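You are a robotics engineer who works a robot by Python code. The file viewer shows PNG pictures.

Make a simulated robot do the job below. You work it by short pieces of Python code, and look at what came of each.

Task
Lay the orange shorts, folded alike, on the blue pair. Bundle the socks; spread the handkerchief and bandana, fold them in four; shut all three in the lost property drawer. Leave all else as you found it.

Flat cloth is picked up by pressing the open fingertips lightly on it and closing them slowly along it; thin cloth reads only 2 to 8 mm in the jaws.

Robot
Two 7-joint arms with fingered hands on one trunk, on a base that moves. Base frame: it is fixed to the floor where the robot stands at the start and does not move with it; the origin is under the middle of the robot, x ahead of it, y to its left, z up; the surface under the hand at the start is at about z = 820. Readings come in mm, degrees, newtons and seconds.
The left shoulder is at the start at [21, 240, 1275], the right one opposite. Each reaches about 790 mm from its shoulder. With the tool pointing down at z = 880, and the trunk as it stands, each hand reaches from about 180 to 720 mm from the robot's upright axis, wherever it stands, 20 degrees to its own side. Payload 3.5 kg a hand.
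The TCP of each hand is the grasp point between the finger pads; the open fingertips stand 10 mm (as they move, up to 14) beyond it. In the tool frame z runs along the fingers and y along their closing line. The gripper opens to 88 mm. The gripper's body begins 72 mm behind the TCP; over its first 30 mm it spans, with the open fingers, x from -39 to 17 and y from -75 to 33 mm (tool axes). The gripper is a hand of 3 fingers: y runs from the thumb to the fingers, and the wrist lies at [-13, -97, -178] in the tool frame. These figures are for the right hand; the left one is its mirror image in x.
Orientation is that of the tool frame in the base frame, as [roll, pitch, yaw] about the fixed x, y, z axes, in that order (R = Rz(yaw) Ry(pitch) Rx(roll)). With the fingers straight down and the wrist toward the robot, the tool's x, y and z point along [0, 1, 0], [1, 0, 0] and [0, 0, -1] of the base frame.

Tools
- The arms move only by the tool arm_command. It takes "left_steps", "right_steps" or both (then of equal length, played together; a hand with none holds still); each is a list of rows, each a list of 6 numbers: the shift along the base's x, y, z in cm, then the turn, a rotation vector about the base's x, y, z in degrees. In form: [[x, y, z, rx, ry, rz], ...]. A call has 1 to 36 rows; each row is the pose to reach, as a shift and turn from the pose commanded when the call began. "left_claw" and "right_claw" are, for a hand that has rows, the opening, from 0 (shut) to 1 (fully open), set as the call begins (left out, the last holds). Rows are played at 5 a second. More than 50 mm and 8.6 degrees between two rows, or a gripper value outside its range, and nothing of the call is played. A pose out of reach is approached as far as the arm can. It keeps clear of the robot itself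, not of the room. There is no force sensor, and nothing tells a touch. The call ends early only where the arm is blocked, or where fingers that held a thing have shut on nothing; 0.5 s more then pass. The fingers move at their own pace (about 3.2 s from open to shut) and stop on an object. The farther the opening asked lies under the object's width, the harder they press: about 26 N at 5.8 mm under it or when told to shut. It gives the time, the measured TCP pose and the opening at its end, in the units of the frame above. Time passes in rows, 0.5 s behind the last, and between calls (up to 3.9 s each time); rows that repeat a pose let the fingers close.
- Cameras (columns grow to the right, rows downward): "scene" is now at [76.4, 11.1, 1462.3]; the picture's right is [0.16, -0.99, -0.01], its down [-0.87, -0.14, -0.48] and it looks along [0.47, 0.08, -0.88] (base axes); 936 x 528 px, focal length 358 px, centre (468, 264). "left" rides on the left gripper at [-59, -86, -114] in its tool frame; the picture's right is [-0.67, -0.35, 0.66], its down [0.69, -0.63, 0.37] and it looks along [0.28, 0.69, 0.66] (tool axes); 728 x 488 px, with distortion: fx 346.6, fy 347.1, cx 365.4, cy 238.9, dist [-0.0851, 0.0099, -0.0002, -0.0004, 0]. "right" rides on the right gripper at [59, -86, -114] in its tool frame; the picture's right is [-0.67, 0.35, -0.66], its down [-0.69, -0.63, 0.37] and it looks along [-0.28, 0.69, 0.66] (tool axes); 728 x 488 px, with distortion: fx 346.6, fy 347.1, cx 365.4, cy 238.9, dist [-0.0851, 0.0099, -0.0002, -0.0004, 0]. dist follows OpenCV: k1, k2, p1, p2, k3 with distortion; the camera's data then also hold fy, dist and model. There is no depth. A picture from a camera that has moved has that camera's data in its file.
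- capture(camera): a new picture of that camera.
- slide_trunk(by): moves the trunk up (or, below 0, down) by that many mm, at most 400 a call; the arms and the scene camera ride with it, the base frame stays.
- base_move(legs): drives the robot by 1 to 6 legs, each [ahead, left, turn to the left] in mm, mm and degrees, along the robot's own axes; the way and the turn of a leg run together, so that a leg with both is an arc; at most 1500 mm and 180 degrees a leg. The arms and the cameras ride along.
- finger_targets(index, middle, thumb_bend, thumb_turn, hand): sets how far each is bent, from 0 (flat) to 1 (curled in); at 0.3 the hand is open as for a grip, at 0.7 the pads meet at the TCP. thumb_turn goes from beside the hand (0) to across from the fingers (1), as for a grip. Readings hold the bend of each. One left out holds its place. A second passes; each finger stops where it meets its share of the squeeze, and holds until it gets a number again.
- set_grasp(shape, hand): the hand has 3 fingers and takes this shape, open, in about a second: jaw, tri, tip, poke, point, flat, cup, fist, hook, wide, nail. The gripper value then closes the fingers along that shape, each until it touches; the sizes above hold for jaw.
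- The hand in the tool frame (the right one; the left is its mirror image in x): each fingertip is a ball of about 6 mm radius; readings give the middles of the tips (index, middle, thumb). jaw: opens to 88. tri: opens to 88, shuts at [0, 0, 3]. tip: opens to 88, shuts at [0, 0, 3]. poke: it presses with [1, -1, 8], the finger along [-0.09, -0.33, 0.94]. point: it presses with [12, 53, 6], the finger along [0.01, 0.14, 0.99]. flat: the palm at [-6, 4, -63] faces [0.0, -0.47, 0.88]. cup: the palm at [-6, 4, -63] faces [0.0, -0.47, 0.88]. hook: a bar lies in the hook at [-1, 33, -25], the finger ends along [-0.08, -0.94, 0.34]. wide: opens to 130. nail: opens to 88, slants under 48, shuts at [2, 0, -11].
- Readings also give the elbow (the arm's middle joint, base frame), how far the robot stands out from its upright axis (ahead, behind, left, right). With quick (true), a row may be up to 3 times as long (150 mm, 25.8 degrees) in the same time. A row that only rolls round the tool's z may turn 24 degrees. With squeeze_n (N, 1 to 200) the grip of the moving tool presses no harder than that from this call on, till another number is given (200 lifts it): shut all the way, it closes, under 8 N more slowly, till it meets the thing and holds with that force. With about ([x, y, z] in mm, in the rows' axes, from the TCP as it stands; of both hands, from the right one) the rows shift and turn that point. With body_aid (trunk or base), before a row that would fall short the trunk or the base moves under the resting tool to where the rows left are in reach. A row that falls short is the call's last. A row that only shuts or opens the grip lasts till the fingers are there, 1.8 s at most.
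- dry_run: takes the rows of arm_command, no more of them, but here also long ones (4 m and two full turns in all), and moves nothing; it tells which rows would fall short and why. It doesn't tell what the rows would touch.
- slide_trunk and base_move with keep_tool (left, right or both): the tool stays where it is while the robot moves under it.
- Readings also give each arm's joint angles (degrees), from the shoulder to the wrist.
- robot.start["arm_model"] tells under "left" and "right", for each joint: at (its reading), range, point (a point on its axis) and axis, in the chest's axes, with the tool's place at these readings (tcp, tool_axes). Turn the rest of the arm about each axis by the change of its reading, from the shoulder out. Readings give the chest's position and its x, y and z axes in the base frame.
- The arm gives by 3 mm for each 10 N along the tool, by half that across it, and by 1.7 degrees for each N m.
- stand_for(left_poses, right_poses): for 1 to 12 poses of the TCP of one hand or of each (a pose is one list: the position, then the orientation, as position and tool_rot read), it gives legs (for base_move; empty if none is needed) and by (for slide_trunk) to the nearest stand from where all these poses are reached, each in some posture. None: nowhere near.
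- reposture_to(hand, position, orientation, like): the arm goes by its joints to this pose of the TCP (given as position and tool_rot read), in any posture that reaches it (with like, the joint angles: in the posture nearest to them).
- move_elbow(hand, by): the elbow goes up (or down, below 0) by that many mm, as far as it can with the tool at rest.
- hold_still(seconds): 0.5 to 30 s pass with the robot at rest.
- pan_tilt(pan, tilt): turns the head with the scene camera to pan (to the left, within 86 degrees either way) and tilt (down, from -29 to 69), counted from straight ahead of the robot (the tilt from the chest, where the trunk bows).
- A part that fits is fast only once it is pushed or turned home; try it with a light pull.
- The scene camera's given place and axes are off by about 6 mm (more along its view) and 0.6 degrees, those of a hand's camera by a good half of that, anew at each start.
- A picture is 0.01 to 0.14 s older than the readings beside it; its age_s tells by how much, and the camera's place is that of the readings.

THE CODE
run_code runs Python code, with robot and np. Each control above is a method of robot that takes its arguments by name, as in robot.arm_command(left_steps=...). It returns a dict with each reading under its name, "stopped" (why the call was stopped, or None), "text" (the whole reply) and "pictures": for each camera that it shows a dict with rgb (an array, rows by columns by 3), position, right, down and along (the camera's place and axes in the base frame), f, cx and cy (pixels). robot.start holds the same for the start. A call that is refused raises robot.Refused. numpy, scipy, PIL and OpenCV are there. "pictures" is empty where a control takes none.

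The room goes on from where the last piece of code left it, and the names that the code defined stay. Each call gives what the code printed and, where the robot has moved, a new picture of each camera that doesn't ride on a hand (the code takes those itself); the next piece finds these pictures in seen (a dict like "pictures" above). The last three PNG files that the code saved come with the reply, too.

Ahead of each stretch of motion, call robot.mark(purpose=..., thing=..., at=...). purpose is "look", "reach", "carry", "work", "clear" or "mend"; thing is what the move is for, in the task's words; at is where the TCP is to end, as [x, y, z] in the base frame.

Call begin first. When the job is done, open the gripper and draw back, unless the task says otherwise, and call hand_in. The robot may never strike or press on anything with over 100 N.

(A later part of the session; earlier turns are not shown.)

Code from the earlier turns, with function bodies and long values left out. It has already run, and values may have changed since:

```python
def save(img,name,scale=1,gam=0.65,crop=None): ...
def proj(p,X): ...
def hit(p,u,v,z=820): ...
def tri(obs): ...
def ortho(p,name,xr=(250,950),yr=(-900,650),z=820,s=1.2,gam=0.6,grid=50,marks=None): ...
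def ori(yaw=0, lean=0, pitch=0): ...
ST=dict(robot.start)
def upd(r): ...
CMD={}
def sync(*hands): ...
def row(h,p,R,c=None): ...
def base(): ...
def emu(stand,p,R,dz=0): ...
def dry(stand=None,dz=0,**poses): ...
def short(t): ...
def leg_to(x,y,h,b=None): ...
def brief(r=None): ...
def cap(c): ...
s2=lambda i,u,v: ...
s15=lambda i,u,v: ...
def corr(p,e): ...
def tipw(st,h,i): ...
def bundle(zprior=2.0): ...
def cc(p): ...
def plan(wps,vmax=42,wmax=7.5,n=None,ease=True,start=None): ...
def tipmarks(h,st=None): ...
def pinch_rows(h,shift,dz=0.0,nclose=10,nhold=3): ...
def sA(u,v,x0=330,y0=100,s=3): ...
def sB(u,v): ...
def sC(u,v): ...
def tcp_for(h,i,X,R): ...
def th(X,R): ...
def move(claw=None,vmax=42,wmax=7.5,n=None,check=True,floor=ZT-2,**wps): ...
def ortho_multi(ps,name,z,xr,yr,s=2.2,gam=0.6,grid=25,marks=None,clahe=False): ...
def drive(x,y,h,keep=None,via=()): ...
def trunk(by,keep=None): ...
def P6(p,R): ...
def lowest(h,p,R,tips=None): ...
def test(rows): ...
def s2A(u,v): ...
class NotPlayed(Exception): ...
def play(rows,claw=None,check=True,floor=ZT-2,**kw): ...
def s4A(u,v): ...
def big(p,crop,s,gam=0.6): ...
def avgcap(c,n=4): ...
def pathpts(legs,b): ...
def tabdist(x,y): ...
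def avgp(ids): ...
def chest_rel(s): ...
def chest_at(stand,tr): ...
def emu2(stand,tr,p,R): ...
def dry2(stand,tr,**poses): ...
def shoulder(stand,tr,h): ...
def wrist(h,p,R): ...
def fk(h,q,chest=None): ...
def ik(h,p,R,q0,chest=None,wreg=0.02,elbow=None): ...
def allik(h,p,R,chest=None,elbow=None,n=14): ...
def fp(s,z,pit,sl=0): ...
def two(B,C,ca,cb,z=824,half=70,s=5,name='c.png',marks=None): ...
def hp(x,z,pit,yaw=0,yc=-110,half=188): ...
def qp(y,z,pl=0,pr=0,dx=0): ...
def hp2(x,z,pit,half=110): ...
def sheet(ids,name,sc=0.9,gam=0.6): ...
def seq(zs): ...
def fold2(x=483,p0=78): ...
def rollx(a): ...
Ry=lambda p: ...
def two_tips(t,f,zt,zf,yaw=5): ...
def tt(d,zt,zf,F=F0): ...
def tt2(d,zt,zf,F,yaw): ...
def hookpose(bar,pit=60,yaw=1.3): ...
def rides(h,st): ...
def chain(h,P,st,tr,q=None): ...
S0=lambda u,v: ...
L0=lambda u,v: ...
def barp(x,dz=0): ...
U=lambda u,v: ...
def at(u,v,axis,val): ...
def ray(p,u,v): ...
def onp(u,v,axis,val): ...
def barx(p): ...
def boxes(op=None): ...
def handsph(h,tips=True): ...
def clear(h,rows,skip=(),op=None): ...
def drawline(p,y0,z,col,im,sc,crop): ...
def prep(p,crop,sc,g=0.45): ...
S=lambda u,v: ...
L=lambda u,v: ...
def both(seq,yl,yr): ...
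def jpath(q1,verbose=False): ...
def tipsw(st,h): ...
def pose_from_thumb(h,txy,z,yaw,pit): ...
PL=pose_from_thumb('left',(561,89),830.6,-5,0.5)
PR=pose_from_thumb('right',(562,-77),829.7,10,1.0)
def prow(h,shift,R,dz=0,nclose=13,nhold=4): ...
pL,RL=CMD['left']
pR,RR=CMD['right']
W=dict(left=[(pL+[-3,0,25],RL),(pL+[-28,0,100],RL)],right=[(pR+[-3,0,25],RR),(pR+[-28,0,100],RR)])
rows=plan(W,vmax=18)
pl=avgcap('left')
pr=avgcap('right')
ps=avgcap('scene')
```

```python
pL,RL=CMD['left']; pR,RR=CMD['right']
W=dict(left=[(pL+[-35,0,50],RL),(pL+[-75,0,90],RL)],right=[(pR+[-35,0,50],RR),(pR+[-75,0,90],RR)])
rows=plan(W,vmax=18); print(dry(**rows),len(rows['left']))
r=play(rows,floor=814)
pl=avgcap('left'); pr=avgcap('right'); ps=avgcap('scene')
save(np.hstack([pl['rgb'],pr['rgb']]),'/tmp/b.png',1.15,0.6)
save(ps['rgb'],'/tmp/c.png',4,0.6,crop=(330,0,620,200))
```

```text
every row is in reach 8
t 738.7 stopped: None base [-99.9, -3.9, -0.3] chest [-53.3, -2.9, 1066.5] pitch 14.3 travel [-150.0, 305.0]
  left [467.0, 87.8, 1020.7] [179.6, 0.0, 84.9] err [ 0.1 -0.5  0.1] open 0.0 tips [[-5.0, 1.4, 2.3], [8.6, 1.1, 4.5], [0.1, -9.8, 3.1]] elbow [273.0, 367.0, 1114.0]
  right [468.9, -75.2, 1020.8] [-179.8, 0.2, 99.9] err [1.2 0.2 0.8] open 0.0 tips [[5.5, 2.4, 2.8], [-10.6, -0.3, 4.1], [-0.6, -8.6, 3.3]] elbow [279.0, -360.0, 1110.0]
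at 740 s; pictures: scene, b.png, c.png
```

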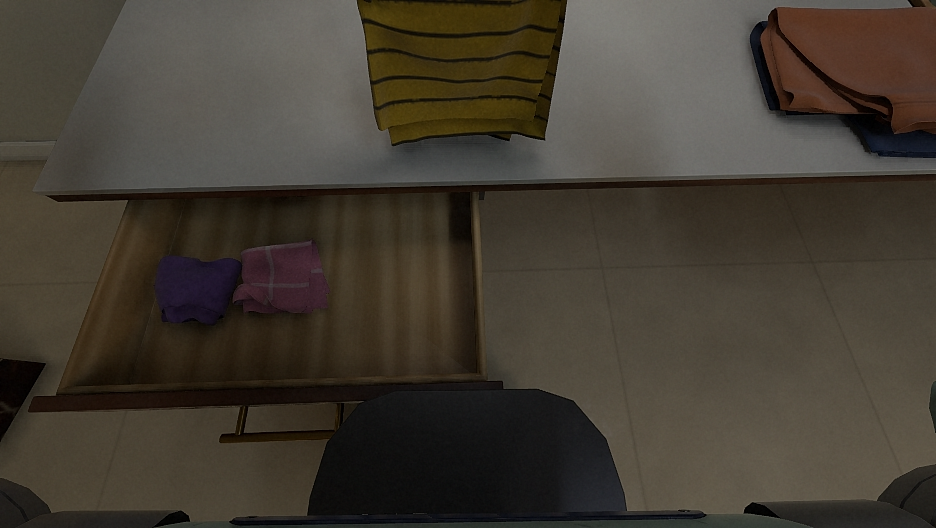

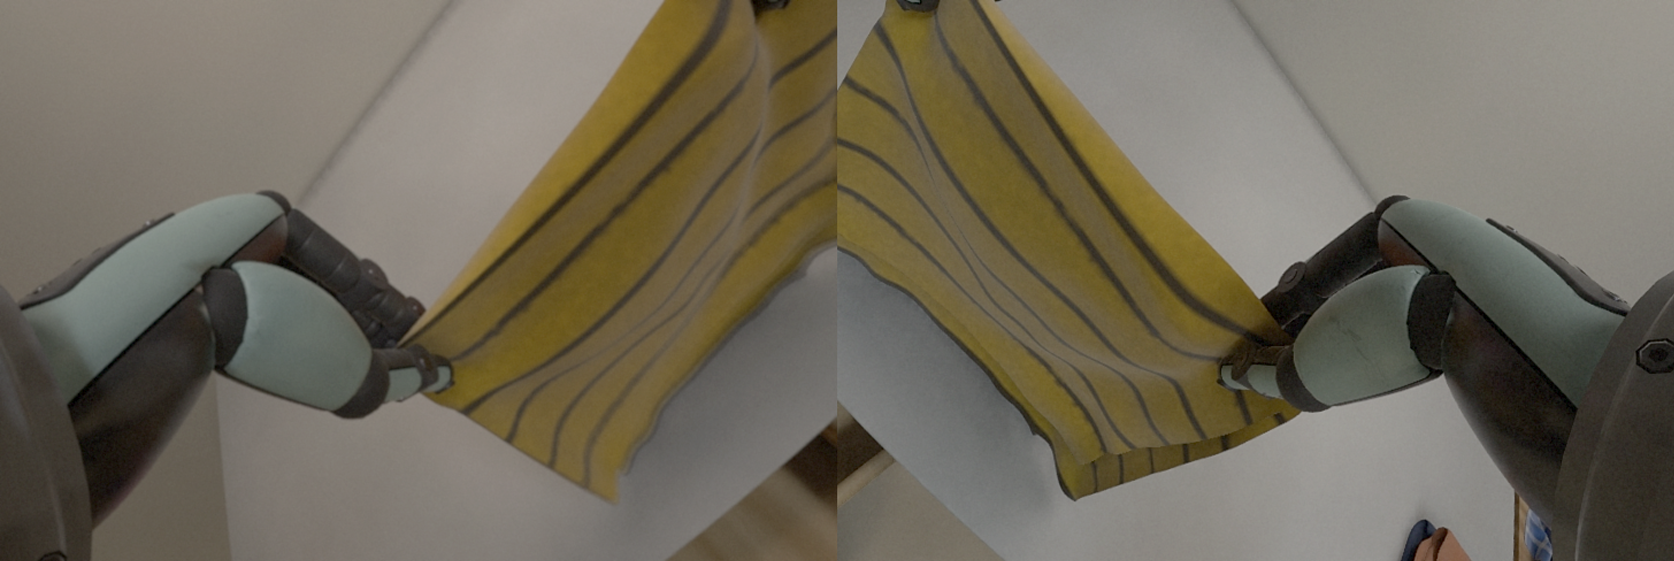

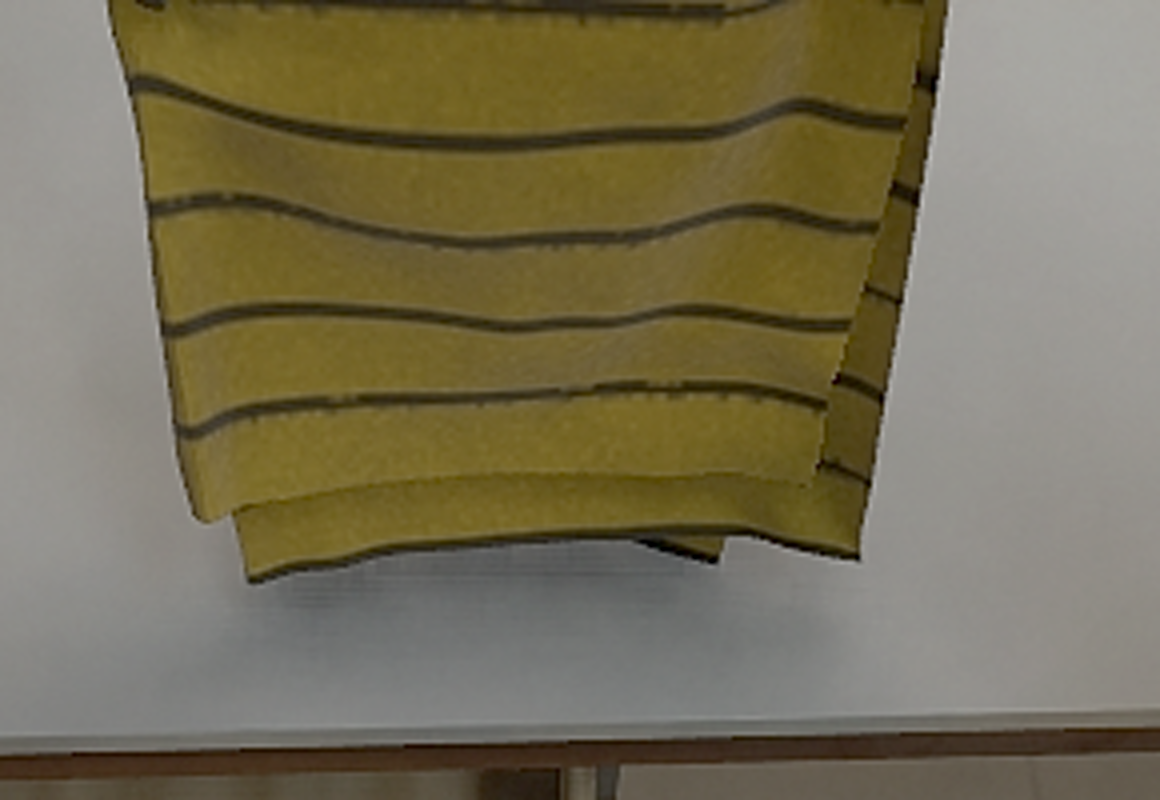

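```python
A,B,C=cc(ps),cc(pr),cc(pl)
for nm,a,b in [('layer2 corner',(509,140.3),(168.7,376.5)),('layer3 corner',(544.8,139.8),(207.8,434)),('top corner',(532.5,121.5),((1079-837)/1.15,466/1.15))]:
    print(nm,tri([(A,*a),(B,*b)]) if False else None, end=' ')
    o1,d1=np.array(A['position']),ray(A,*a); o2,d2=np.array(B['position']),ray(B,*b)
    d1=np.array(d1[-1] if isinstance(d1,tuple) else d1); d2=np.array(d2[-1] if isinstance(d2,tuple) else d2)
    t=np.linalg.lstsq(np.c_[d1,-d2],o2-o1,rcond=None)[0]; print(np.round(o1+t[0]*d1),np.round(o2+t[1]*d2))
save(pr['rgb'],'/tmp/b.png',4,0.6,crop=(60,280,400,470))
```

```text
layer2 corner None [439. -67. 830.] [439. -65. 830.]
layer3 corner None [ 429. -115.  842.] [ 429. -115.  842.]
top corner None [438. -95. 867.] [438. -95. 867.]
at 740 s; pictures: b.png
```

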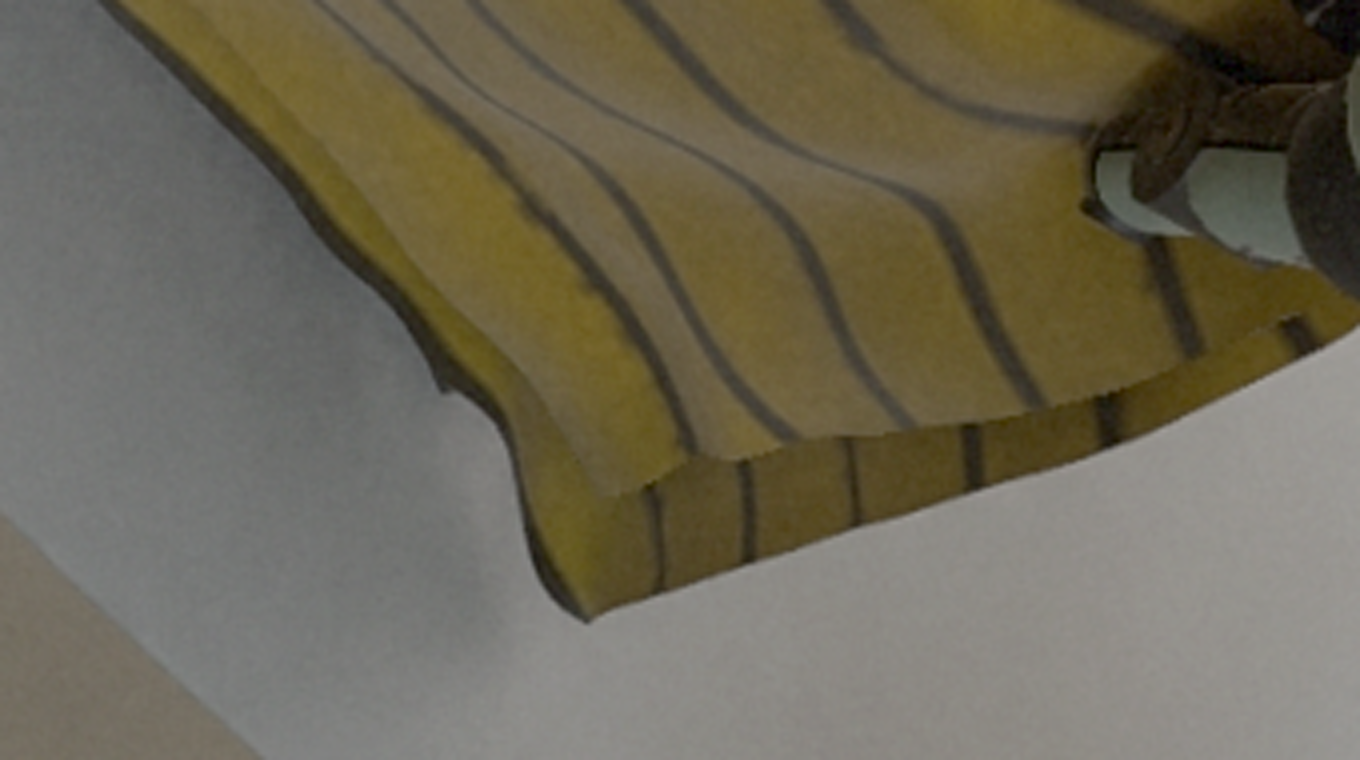

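```python
robot.mark(purpose='carry',thing='bandana into the lost property drawer',at=[345,40,708])
r=drive(-352,112,0,via=[(-160,10,0)])
pl=avgcap('left'); pr=avgcap('right'); ps=avgcap('scene')
save(np.hstack([pl['rgb'],pr['rgb']]),'/tmp/b.png',1.15,0.6)
save(ps['rgb'],'/tmp/c.png',4,0.6,crop=(330,0,620,200))
```

```text
t 742.9 stopped: None base [-352.9, 113.2, -0.0] chest [-304.3, 112.2, 1066.5] pitch 14.3 travel [-150.0, 305.0]
  left [215.6, 205.4, 1020.4] [179.7, 0.0, 85.2] err [0. 0. 0.] open 0.0 tips [[-5.0, 1.4, 2.3], [8.6, 1.1, 4.5], [0.1, -9.8, 3.1]] elbow [20.0, 483.0, 1113.0]
  right [218.3, 41.5, 1020.2] [-179.7, 0.2, 100.2] err [0. 0. 0.] open 0.0 tips [[5.5, 2.4, 2.8], [-10.6, -0.3, 4.1], [-0.6, -8.6, 3.3]] elbow [29.0, -244.0, 1110.0]
at 746 s; pictures: scene, b.png, c.png
```

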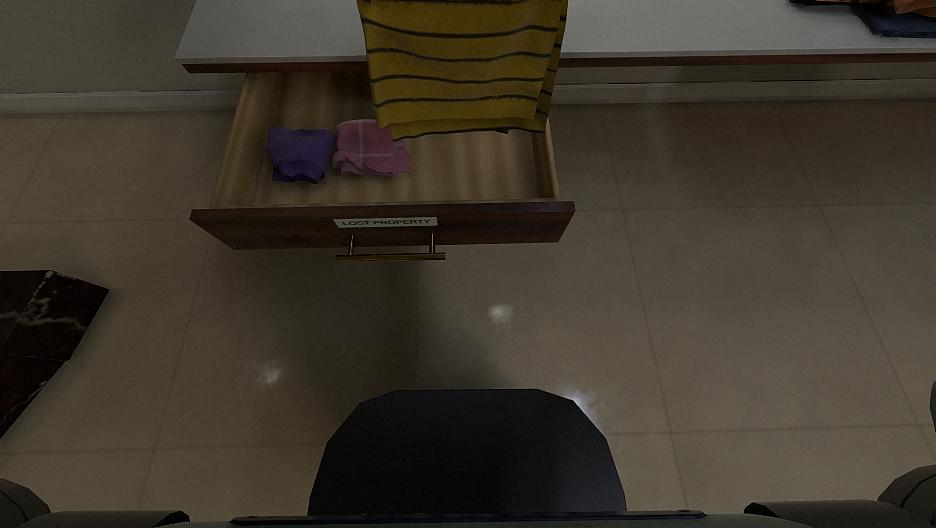

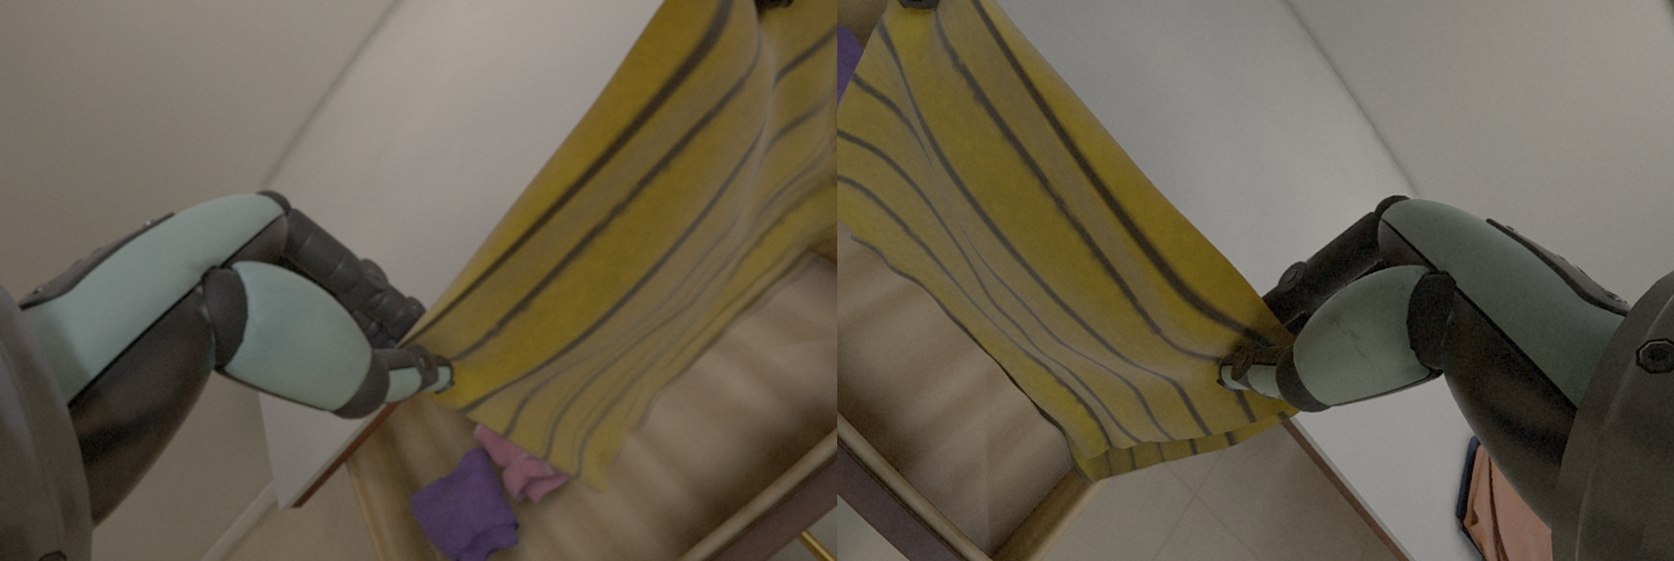

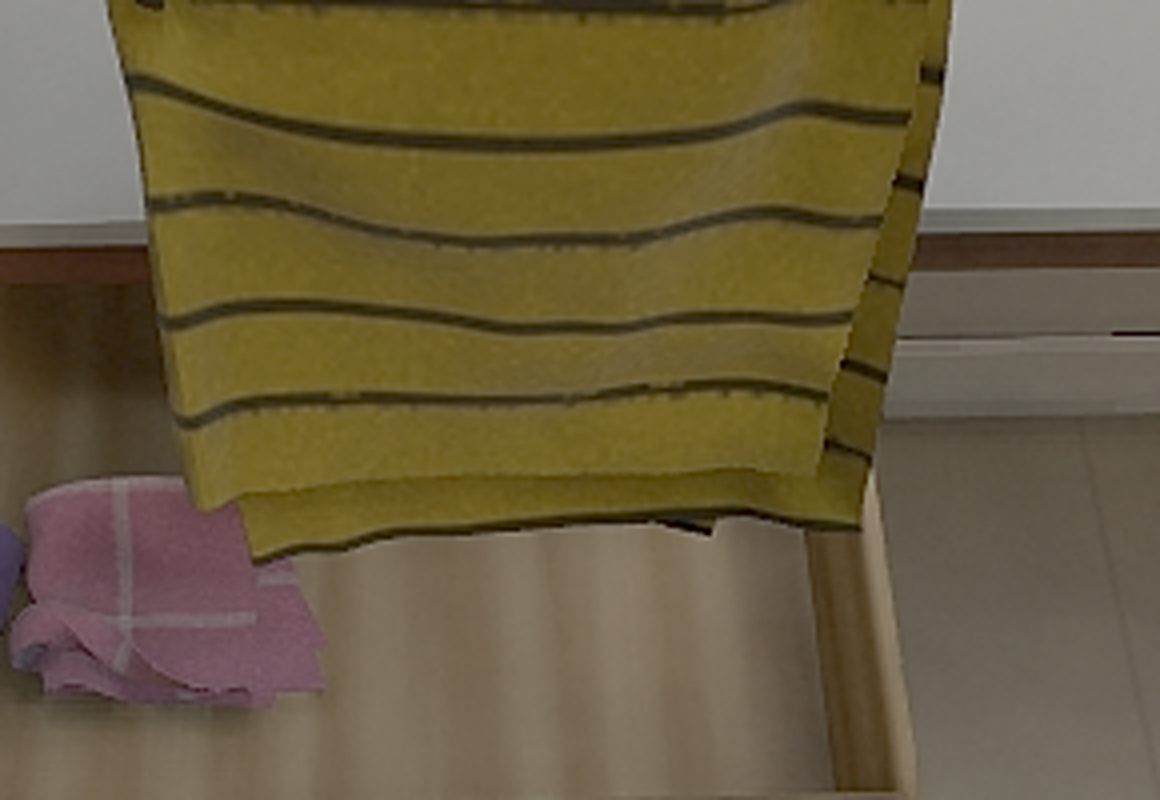

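```python
seq=[(150,1012,0,0),(100,975,0,0),(108,938,0,0),(175,910,2,2),(230,855,4,4),(255,790,5,5),(274,732,5,5),(296,712,5,5),(316,707,6,5)]
yl,yr=200.5,37
def mk(seq,dy=0):
    return dict(left=[(np.array([x-1,yl+dy+0.02*(x-200),z],float),ori(-5,ln*0.6,pt)) for x,z,pt,ln in seq],right=[(np.array([x+1,yr+dy+0.02*(x-200),z],float),ori(10-ln*0.8,ln,pt)) for x,z,pt,ln in seq])
W=mk(seq); rows=plan(W,vmax=26); print(len(rows['left']),dry(**rows))
print(clear('left',rows['left']),clear('right',rows['right']))
rel=mk([(334,711,15,5),(337,720,20,5)])
print(clear('left',rel['left']),clear('right',rel['right'])); print(dry(**rel))
for h in ('left','right'):
    print(h); q=chain(h,W[h]+rel[h],tuple(base()),-200)
```

```text
22 every row is in reach
{'floor': (4, 22, 11), 'top': (14, 22, 8)} {'rwall': (18, 22, 2), 'floor': (5, 22, 12), 'top': (15, 22, 8)}
{'floor': (7, 1, 12), 'top': (-2, 2, 8)} {'rwall': (14, 1, 2), 'floor': (8, 1, 12), 'top': (0, 2, 8)}
every row is in reach
left
    [ 149.  200. 1012.] [ 102.   58.  -58.  120.  108. -115.  116.] 0.0 elbow [  13.  499. 1130.] wrist [  54.  221. 1190.]
    [ 99. 198. 975.] [ 100.   59.  -62.  133.  106. -116.  127.] 0.0 elbow [   9.  506. 1125.] wrist [   4.  220. 1153.]
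    [107. 199. 938.] [  95.   58.  -63.  133.   98. -114.  126.] 0.0 elbow [  13.  506. 1096.] wrist [  12.  220. 1116.]
    [174. 200. 910.] [  87.   55.  -62.  121.   84. -104.  112.] 0.0 elbow [  14.  505. 1059.] wrist [  73.  226. 1084.]
    [229. 201. 855.] [ 81.  51. -64. 109.  69. -90. 100.] 0.0 elbow [  14.  497. 1020.] wrist [ 122.  231. 1025.]
    [254. 202. 790.] [ 75.  47. -67. 100.  57. -79.  95.] 0.0 elbow [ 11. 486. 984.] wrist [144. 234. 958.]
    [273. 202. 732.] [ 72.  42. -69.  90.  49. -69.  91.] 0.0 elbow [  9. 469. 957.] wrist [163. 234. 900.]
    [295. 202. 712.] [ 72.  38. -70.  81.  48. -63.  87.] 0.0 elbow [ 13. 453. 950.] wrist [185. 234. 880.]
    [315. 203. 707.] [ 73.  36. -71.  74.  47. -59.  84.] 0.0 elbow [ 17. 440. 949.] wrist [202. 235. 873.]
    [333. 203. 711.] [ 70.  35. -69.  74.  32. -54.  90.] 0.0 elbow [ 10. 442. 936.] wrist [196. 238. 857.]
    [336. 203. 720.] [ 68.  36. -68.  77.  23. -55.  94.] 0.0 elbow [  5. 447. 929.] wrist [187. 239. 853.]
right
    [ 151.   36. 1012.] [ 100.   57.  -56.  119.  106. -113.  109.] 0.0 elbow [  16. -269. 1122.] wrist [  58.    6. 1190.]
    [101.  35. 975.] [  98.   59.  -59.  132.  104. -113.  120.] 0.0 elbow [  11. -279. 1115.] wrist [   8.    5. 1153.]
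    [109.  35. 938.] [  92.   57.  -61.  132.   96. -111.  119.] 0.0 elbow [  13. -280. 1086.] wrist [  16.    6. 1116.]
    [176.  36. 910.] [  88.   52.  -62.  119.   85. -106.  108.] 0.0 elbow [  21. -266. 1056.] wrist [  75.   15. 1085.]
    [231.  38. 855.] [ 83.  46. -66. 106.  71. -97. 100.] 0.0 elbow [  27. -246. 1022.] wrist [ 123.   24. 1026.]
    [256.  38. 790.] [ 79.  42. -70.  97.  59. -88.  97.] 0.0 elbow [  25. -231.  988.] wrist [144.  29. 959.]
    [275.  38. 732.] [ 76.  37. -73.  86.  50. -78.  93.] 0.0 elbow [  22. -213.  962.] wrist [163.  29. 901.]
    [297.  39. 712.] [ 76.  33. -74.  78.  48. -71.  89.] 0.0 elbow [  25. -196.  955.] wrist [185.  30. 881.]
    [317.  39. 707.] [ 77.  31. -74.  71.  47. -66.  86.] 0.0 elbow [  28. -183.  954.] wrist [202.  30. 874.]
    [335.  40. 711.] [ 75.  31. -74.  71.  33. -63.  92.] 0.0 elbow [  23. -185.  945.] wrist [196.  28. 858.]
    [338.  40. 720.] [ 73.  31. -74.  74.  26. -63.  97.] 0.0 elbow [  19. -191.  940.] wrist [186.  26. 855.]
at 746 s; pictures: scene
```

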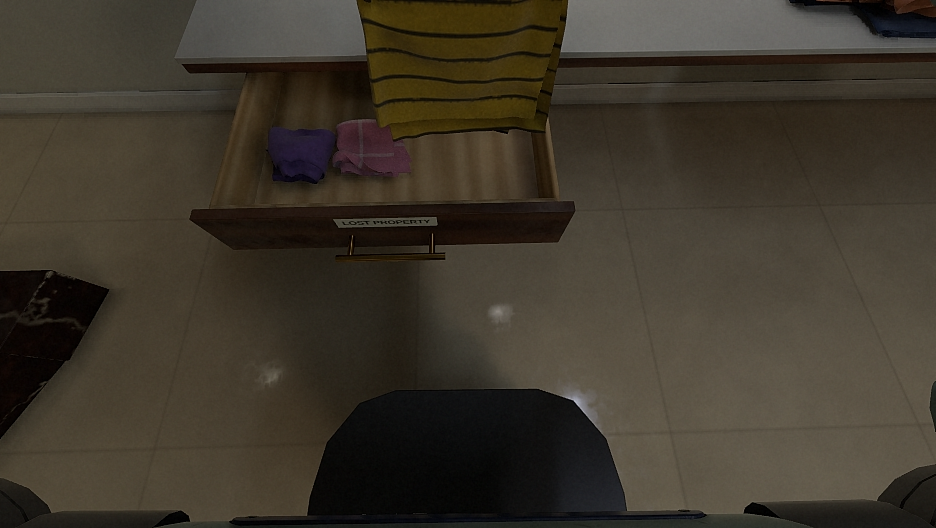

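```python
W=mk(seq[:5]); rows=plan(W,vmax=24); print(len(rows['left']))
r=play(rows,floor=None)
pl=avgcap('left'); pr=avgcap('right'); ps=avgcap('scene')
save(np.hstack([pl['rgb'],pr['rgb']]),'/tmp/b.png',1.15,0.6)
save(ps['rgb'],'/tmp/c.png',4,0.6,crop=(310,40,620,280))
```

```text
16
t 749.6 stopped: None base [-352.8, 113.2, -0.0] chest [-304.1, 112.2, 1066.2] pitch 14.3 travel [-150.0, 305.0]
  left [228.2, 200.7, 854.3] [176.3, 2.3, 84.9] err [-0.8 -0.4 -0.7] open 0.0 tips [[-5.5, 1.4, 3.5], [8.6, 1.1, 4.5], [0.1, -9.8, 3.1]] elbow [9.0, 496.0, 1010.0]
  right [230.9, 37.7, 855.2] [175.9, 4.2, 96.7] err [-0.1  0.1  0.2] open 0.0 tips [[5.5, 2.4, 2.8], [-10.6, -0.3, 4.1], [-0.6, -8.6, 3.3]] elbow [24.0, -247.0, 1014.0]
at 751 s; pictures: scene, b.png, c.png
```

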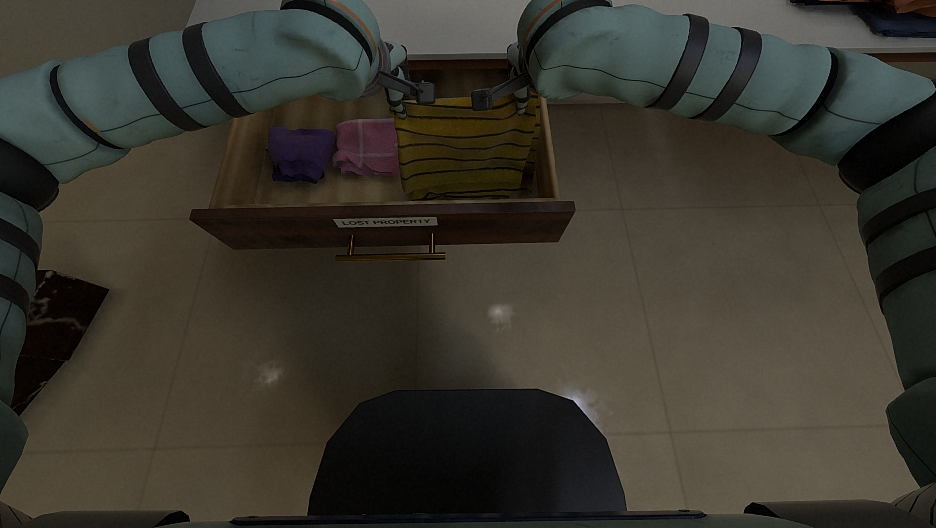

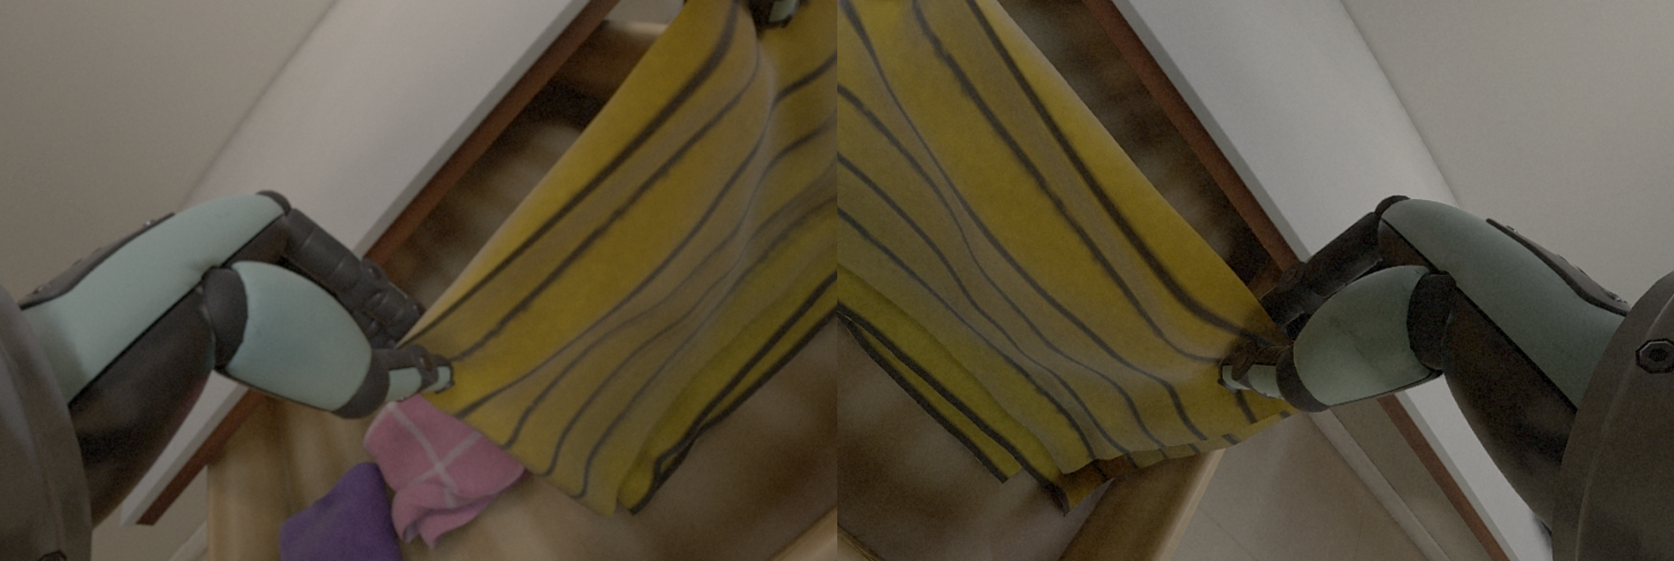

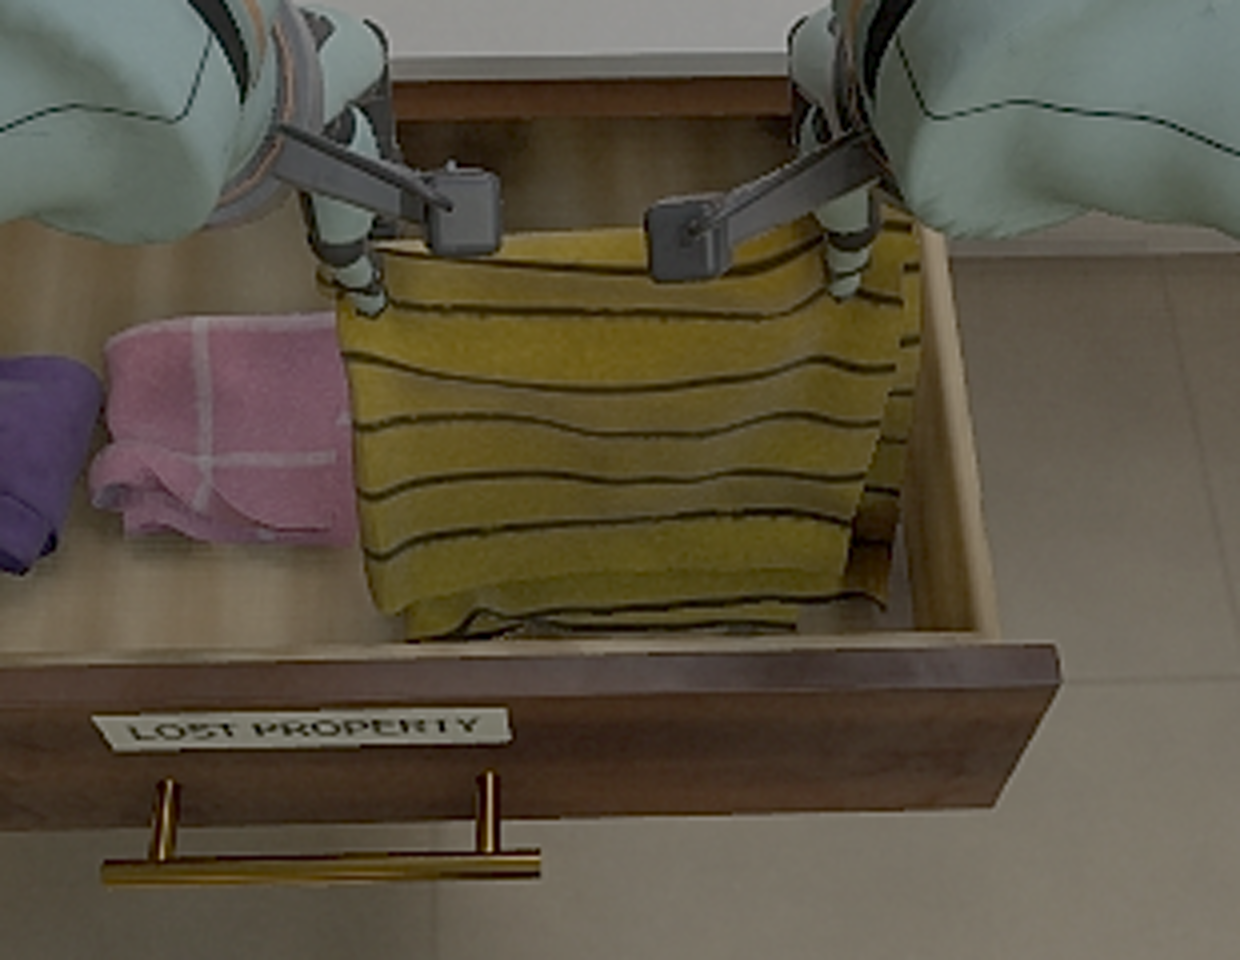

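```python
A,B,C=cc(ps),cc(pr),cc(pl)
def sp(u,v): return (310+u/4,40+v/4)
def rp(u,v): return ((u-837)/1.15,v/1.15)
def lp(u,v): return (u/1.15,v/1.15)
print('L2 corner',tri([(A,*sp(796,632)),(B,*rp(1003,483))]))
print('L3 corner',tri([(A,*sp(885,610)),(B,*rp(1065,513))]))
print('top corner',tri([(A,*sp(840,592)),(B,*rp(1062,473))]))
print('top left',tri([(A,*sp(385,613)),(C,*lp(613,516))]))
print('inner left',hit(C,*lp(634,515),695))
for pit in (6,15,25,30,35,40):
    for x in range(320,400,2):
        P=mk([(x,705+0.06*pit,pit,5)])
        c=[clear(h,P[h]) for h in P]
        if min(k.get('top',(99,))[0] for k in c)<3: print(pit,x,c,dry(**P)); break
```

```text
L2 corner (array([180.97568977,  34.54181333, 689.12766428]), [array([ 0.1, -0. ]), array([-0.2, -0.1])])
L3 corner (array([190.22066847,  -4.92554062, 691.9461048 ]), [array([-0.1,  0.1]), array([0.4, 0.1])])
top corner (array([206.79560985,  11.25964198, 682.81194877]), [array([ 0.8, -0.4]), array([-2. , -0.7])])
top left (array([173.35914345, 212.34335037, 717.15905431]), [array([0.2, 0. ]), array([-0.4,  0.2])])
inner left [171.27451236 207.3863813  695.        ]
6 338 [{'floor': (3, 1, 11), 'top': (1, 1, 9)}, {'rwall': (17, 1, 2), 'floor': (3, 1, 12), 'top': (3, 1, 9)}] every row is in reach
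15 342 [{'floor': (2, 1, 12), 'top': (2, 1, 8)}, {'rwall': (12, 1, 2), 'floor': (3, 1, 12), 'top': (3, 1, 8)}] every row is in reach
25 346 [{'panel': (27, 1, 1), 'fwall': (22, 1, 1), 'floor': (2, 1, 12), 'top': (2, 1, 8)}, {'panel': (23, 1, 1), 'fwall': (19, 1, 1), 'rwall': (7, 1, 2), 'floor': (2, 1, 12), 'top': (3, 1, 8)}] every row is in reach
30 350 [{'panel': (15, 1, 1), 'fwall': (9, 1, 1), 'floor': (1, 1, 12), 'top': (2, 1, 8)}, {'panel': (11, 1, 1), 'fwall': (6, 1, 1), 'rwall': (-2, 1, 1), 'floor': (2, 1, 12), 'top': (3, 1, 8)}] every row is in reach
35 354 [{'panel': (7, 1, 1), 'fwall': (-1, 1, 1), 'floor': (1, 1, 12), 'top': (2, 1, 8)}, {'panel': (2, 1, 1), 'fwall': (-6, 1, 1), 'rwall': (-11, 1, 1), 'floor': (2, 1, 12), 'top': (4, 1, 8)}] every row is in reach
40 360 [{'panel': (5, 1, 1), 'fwall': (-6, 1, 1), 'floor': (1, 1, 12), 'top': (2, 1, 8)}, {'panel': (0, 1, 1), 'fwall': (-11, 1, 1), 'rwall': (-16, 1, 1), 'floor': (1, 1, 12), 'top': (4, 1, 8)}] every row is in reach
at 751 s; pictures: scene
```

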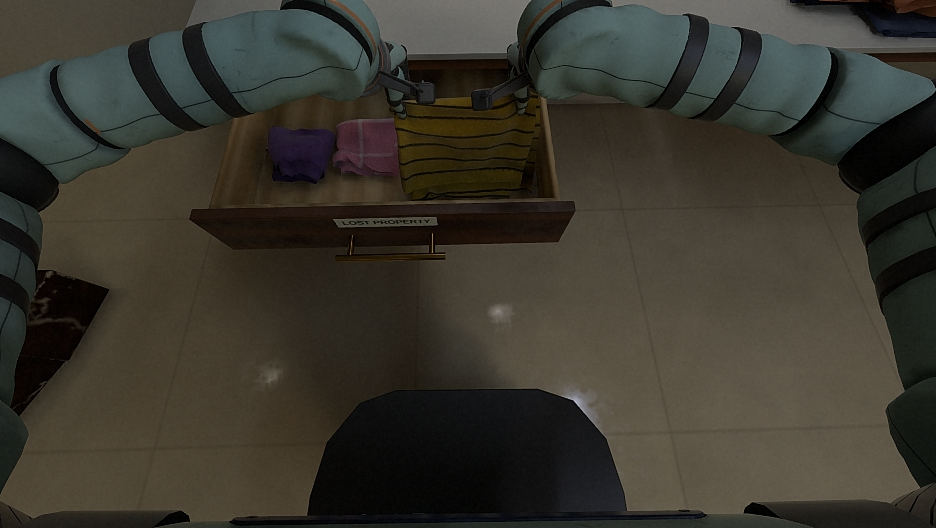

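```python
seq2=[(222,876,4,4),(195,889,4,4),(162,889,4,4),(160,880,4,4),(174,864,4,4),(196,843,4,4)]
W=mk(seq2); rows=plan(W,vmax=13); print(len(rows['left']),dry(**rows),clear('left',rows['left']),clear('right',rows['right']))
robot.mark(purpose='carry',thing='bandana into the lost property drawer',at=[324,40,707])
r=play(rows,floor=None)
pl=avgcap('left'); pr=avgcap('right'); ps=avgcap('scene')
save(np.hstack([pl['rgb'],pr['rgb']]),'/tmp/b.png',1.15,0.6)
save(ps['rgb'],'/tmp/c.png',4,0.6,crop=(310,40,620,280))
```

```text
14 every row is in reach {} {}
t 754.3 stopped: None base [-352.8, 113.2, -0.0] chest [-304.4, 112.3, 1066.2] pitch 14.3 travel [-150.0, 305.0]
  left [193.9, 200.3, 843.3] [176.0, 2.3, 84.8] err [-1.1 -0.1  0.3] open 0.0 tips [[-5.5, 1.4, 3.5], [8.6, 1.1, 4.5], [0.1, -9.8, 3.1]] elbow [2.0, 505.0, 1005.0]
  right [196.2, 37.3, 843.3] [175.9, 4.2, 96.7] err [-0.8  0.4  0.3] open 0.0 tips [[5.1, 0.9, 2.7], [-10.6, -0.3, 4.1], [-0.6, -8.6, 3.3]] elbow [19.0, -256.0, 1008.0]
at 754 s; pictures: scene, b.png, c.png
```

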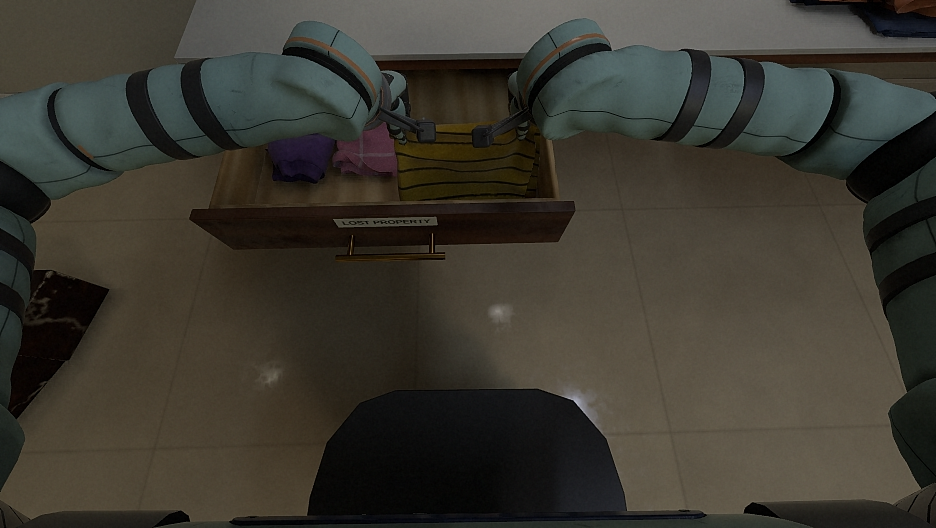

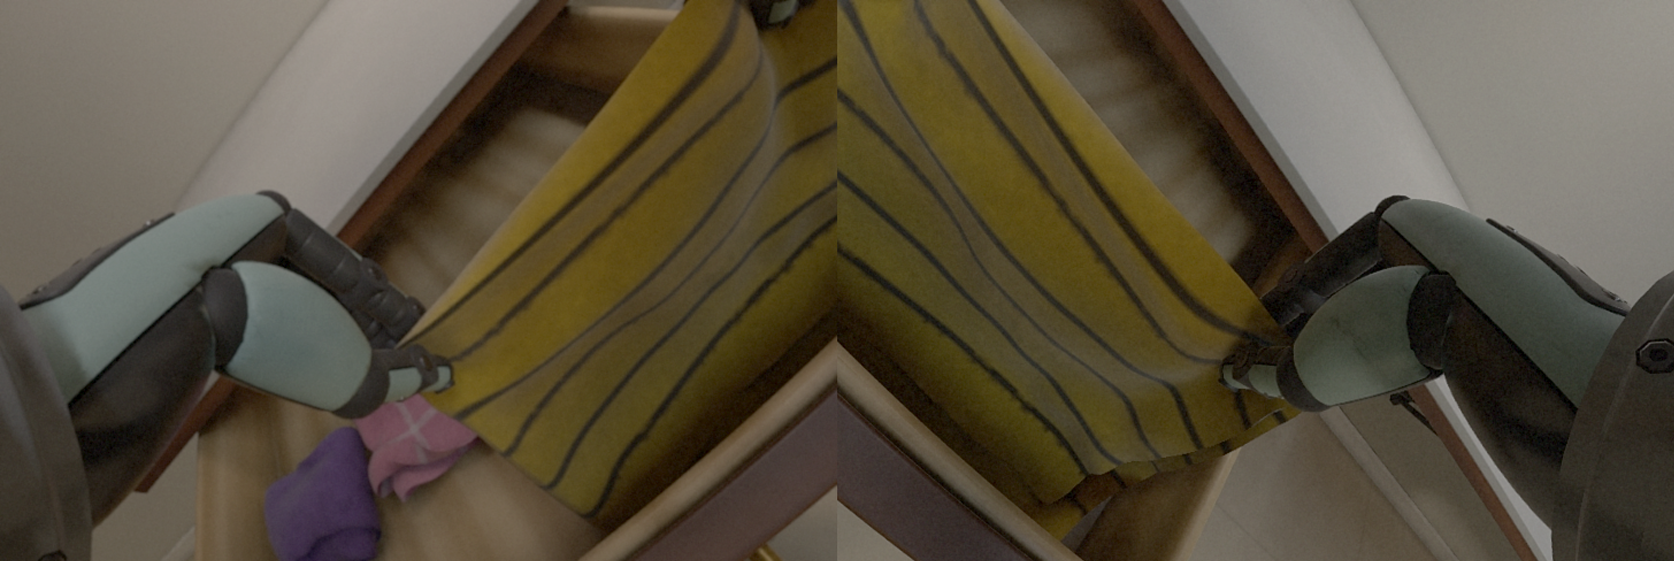

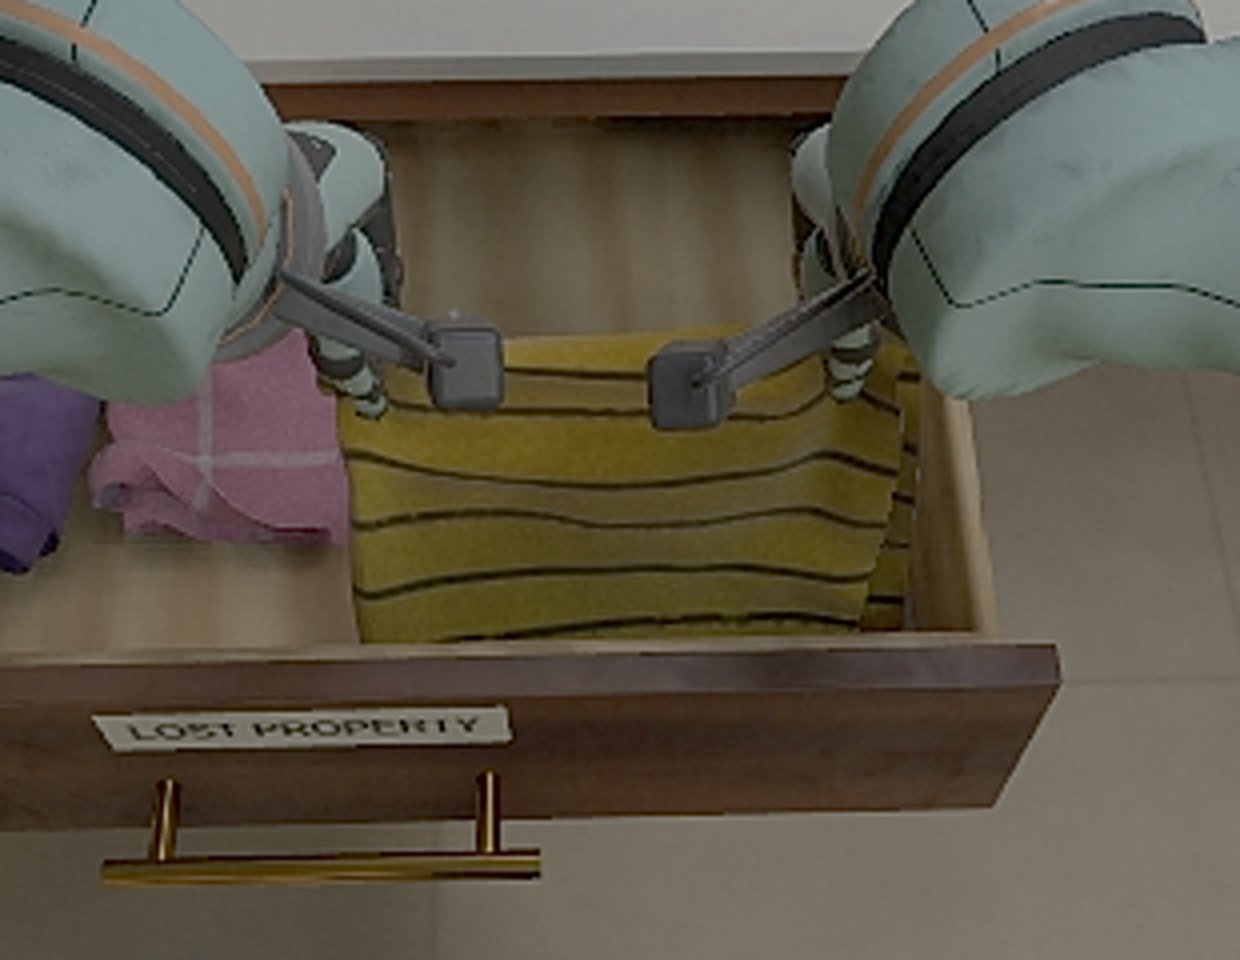

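```python
seq3=[(240,798,4,4),(288,742,5,4),(313,714,6,4),(326,707,7,4)]
W=mk(seq3); rows=plan(W,vmax=20); print(len(rows['left']),dry(**rows),clear('left',rows['left']),clear('right',rows['right']))
r=play(rows,floor=None)
pl=avgcap('left'); pr=avgcap('right'); ps=avgcap('scene')
save(np.hstack([pl['rgb'],pr['rgb']]),'/tmp/b.png',1.15,0.55)
save(ps['rgb'],'/tmp/c.png',4,0.55,crop=(310,40,620,280))
```

```text
11 every row is in reach {'floor': (4, 11, 11), 'top': (8, 11, 8)} {'rwall': (15, 11, 2), 'floor': (5, 11, 12), 'top': (9, 11, 8)}
t 756.9 stopped: None base [-352.8, 113.2, -0.0] chest [-305.6, 112.2, 1067.1] pitch 14.2 travel [-150.0, 305.0]
  left [324.2, 202.2, 708.6] [172.9, 2.2, 84.7] err [-0.8 -0.8  1.6] open 0.0 tips [[-5.5, 1.4, 3.5], [8.6, 1.1, 4.5], [-1.4, -11.2, 3.2]] elbow [11.0, 434.0, 939.0]
  right [325.6, 39.3, 707.9] [173.3, 4.2, 96.3] err [-1.4 -0.2  0.9] open 0.0 tips [[5.1, 0.9, 2.7], [-10.6, -0.3, 4.1], [-0.6, -8.6, 3.3]] elbow [23.0, -184.0, 948.0]
at 757 s; pictures: scene, b.png, c.png
```

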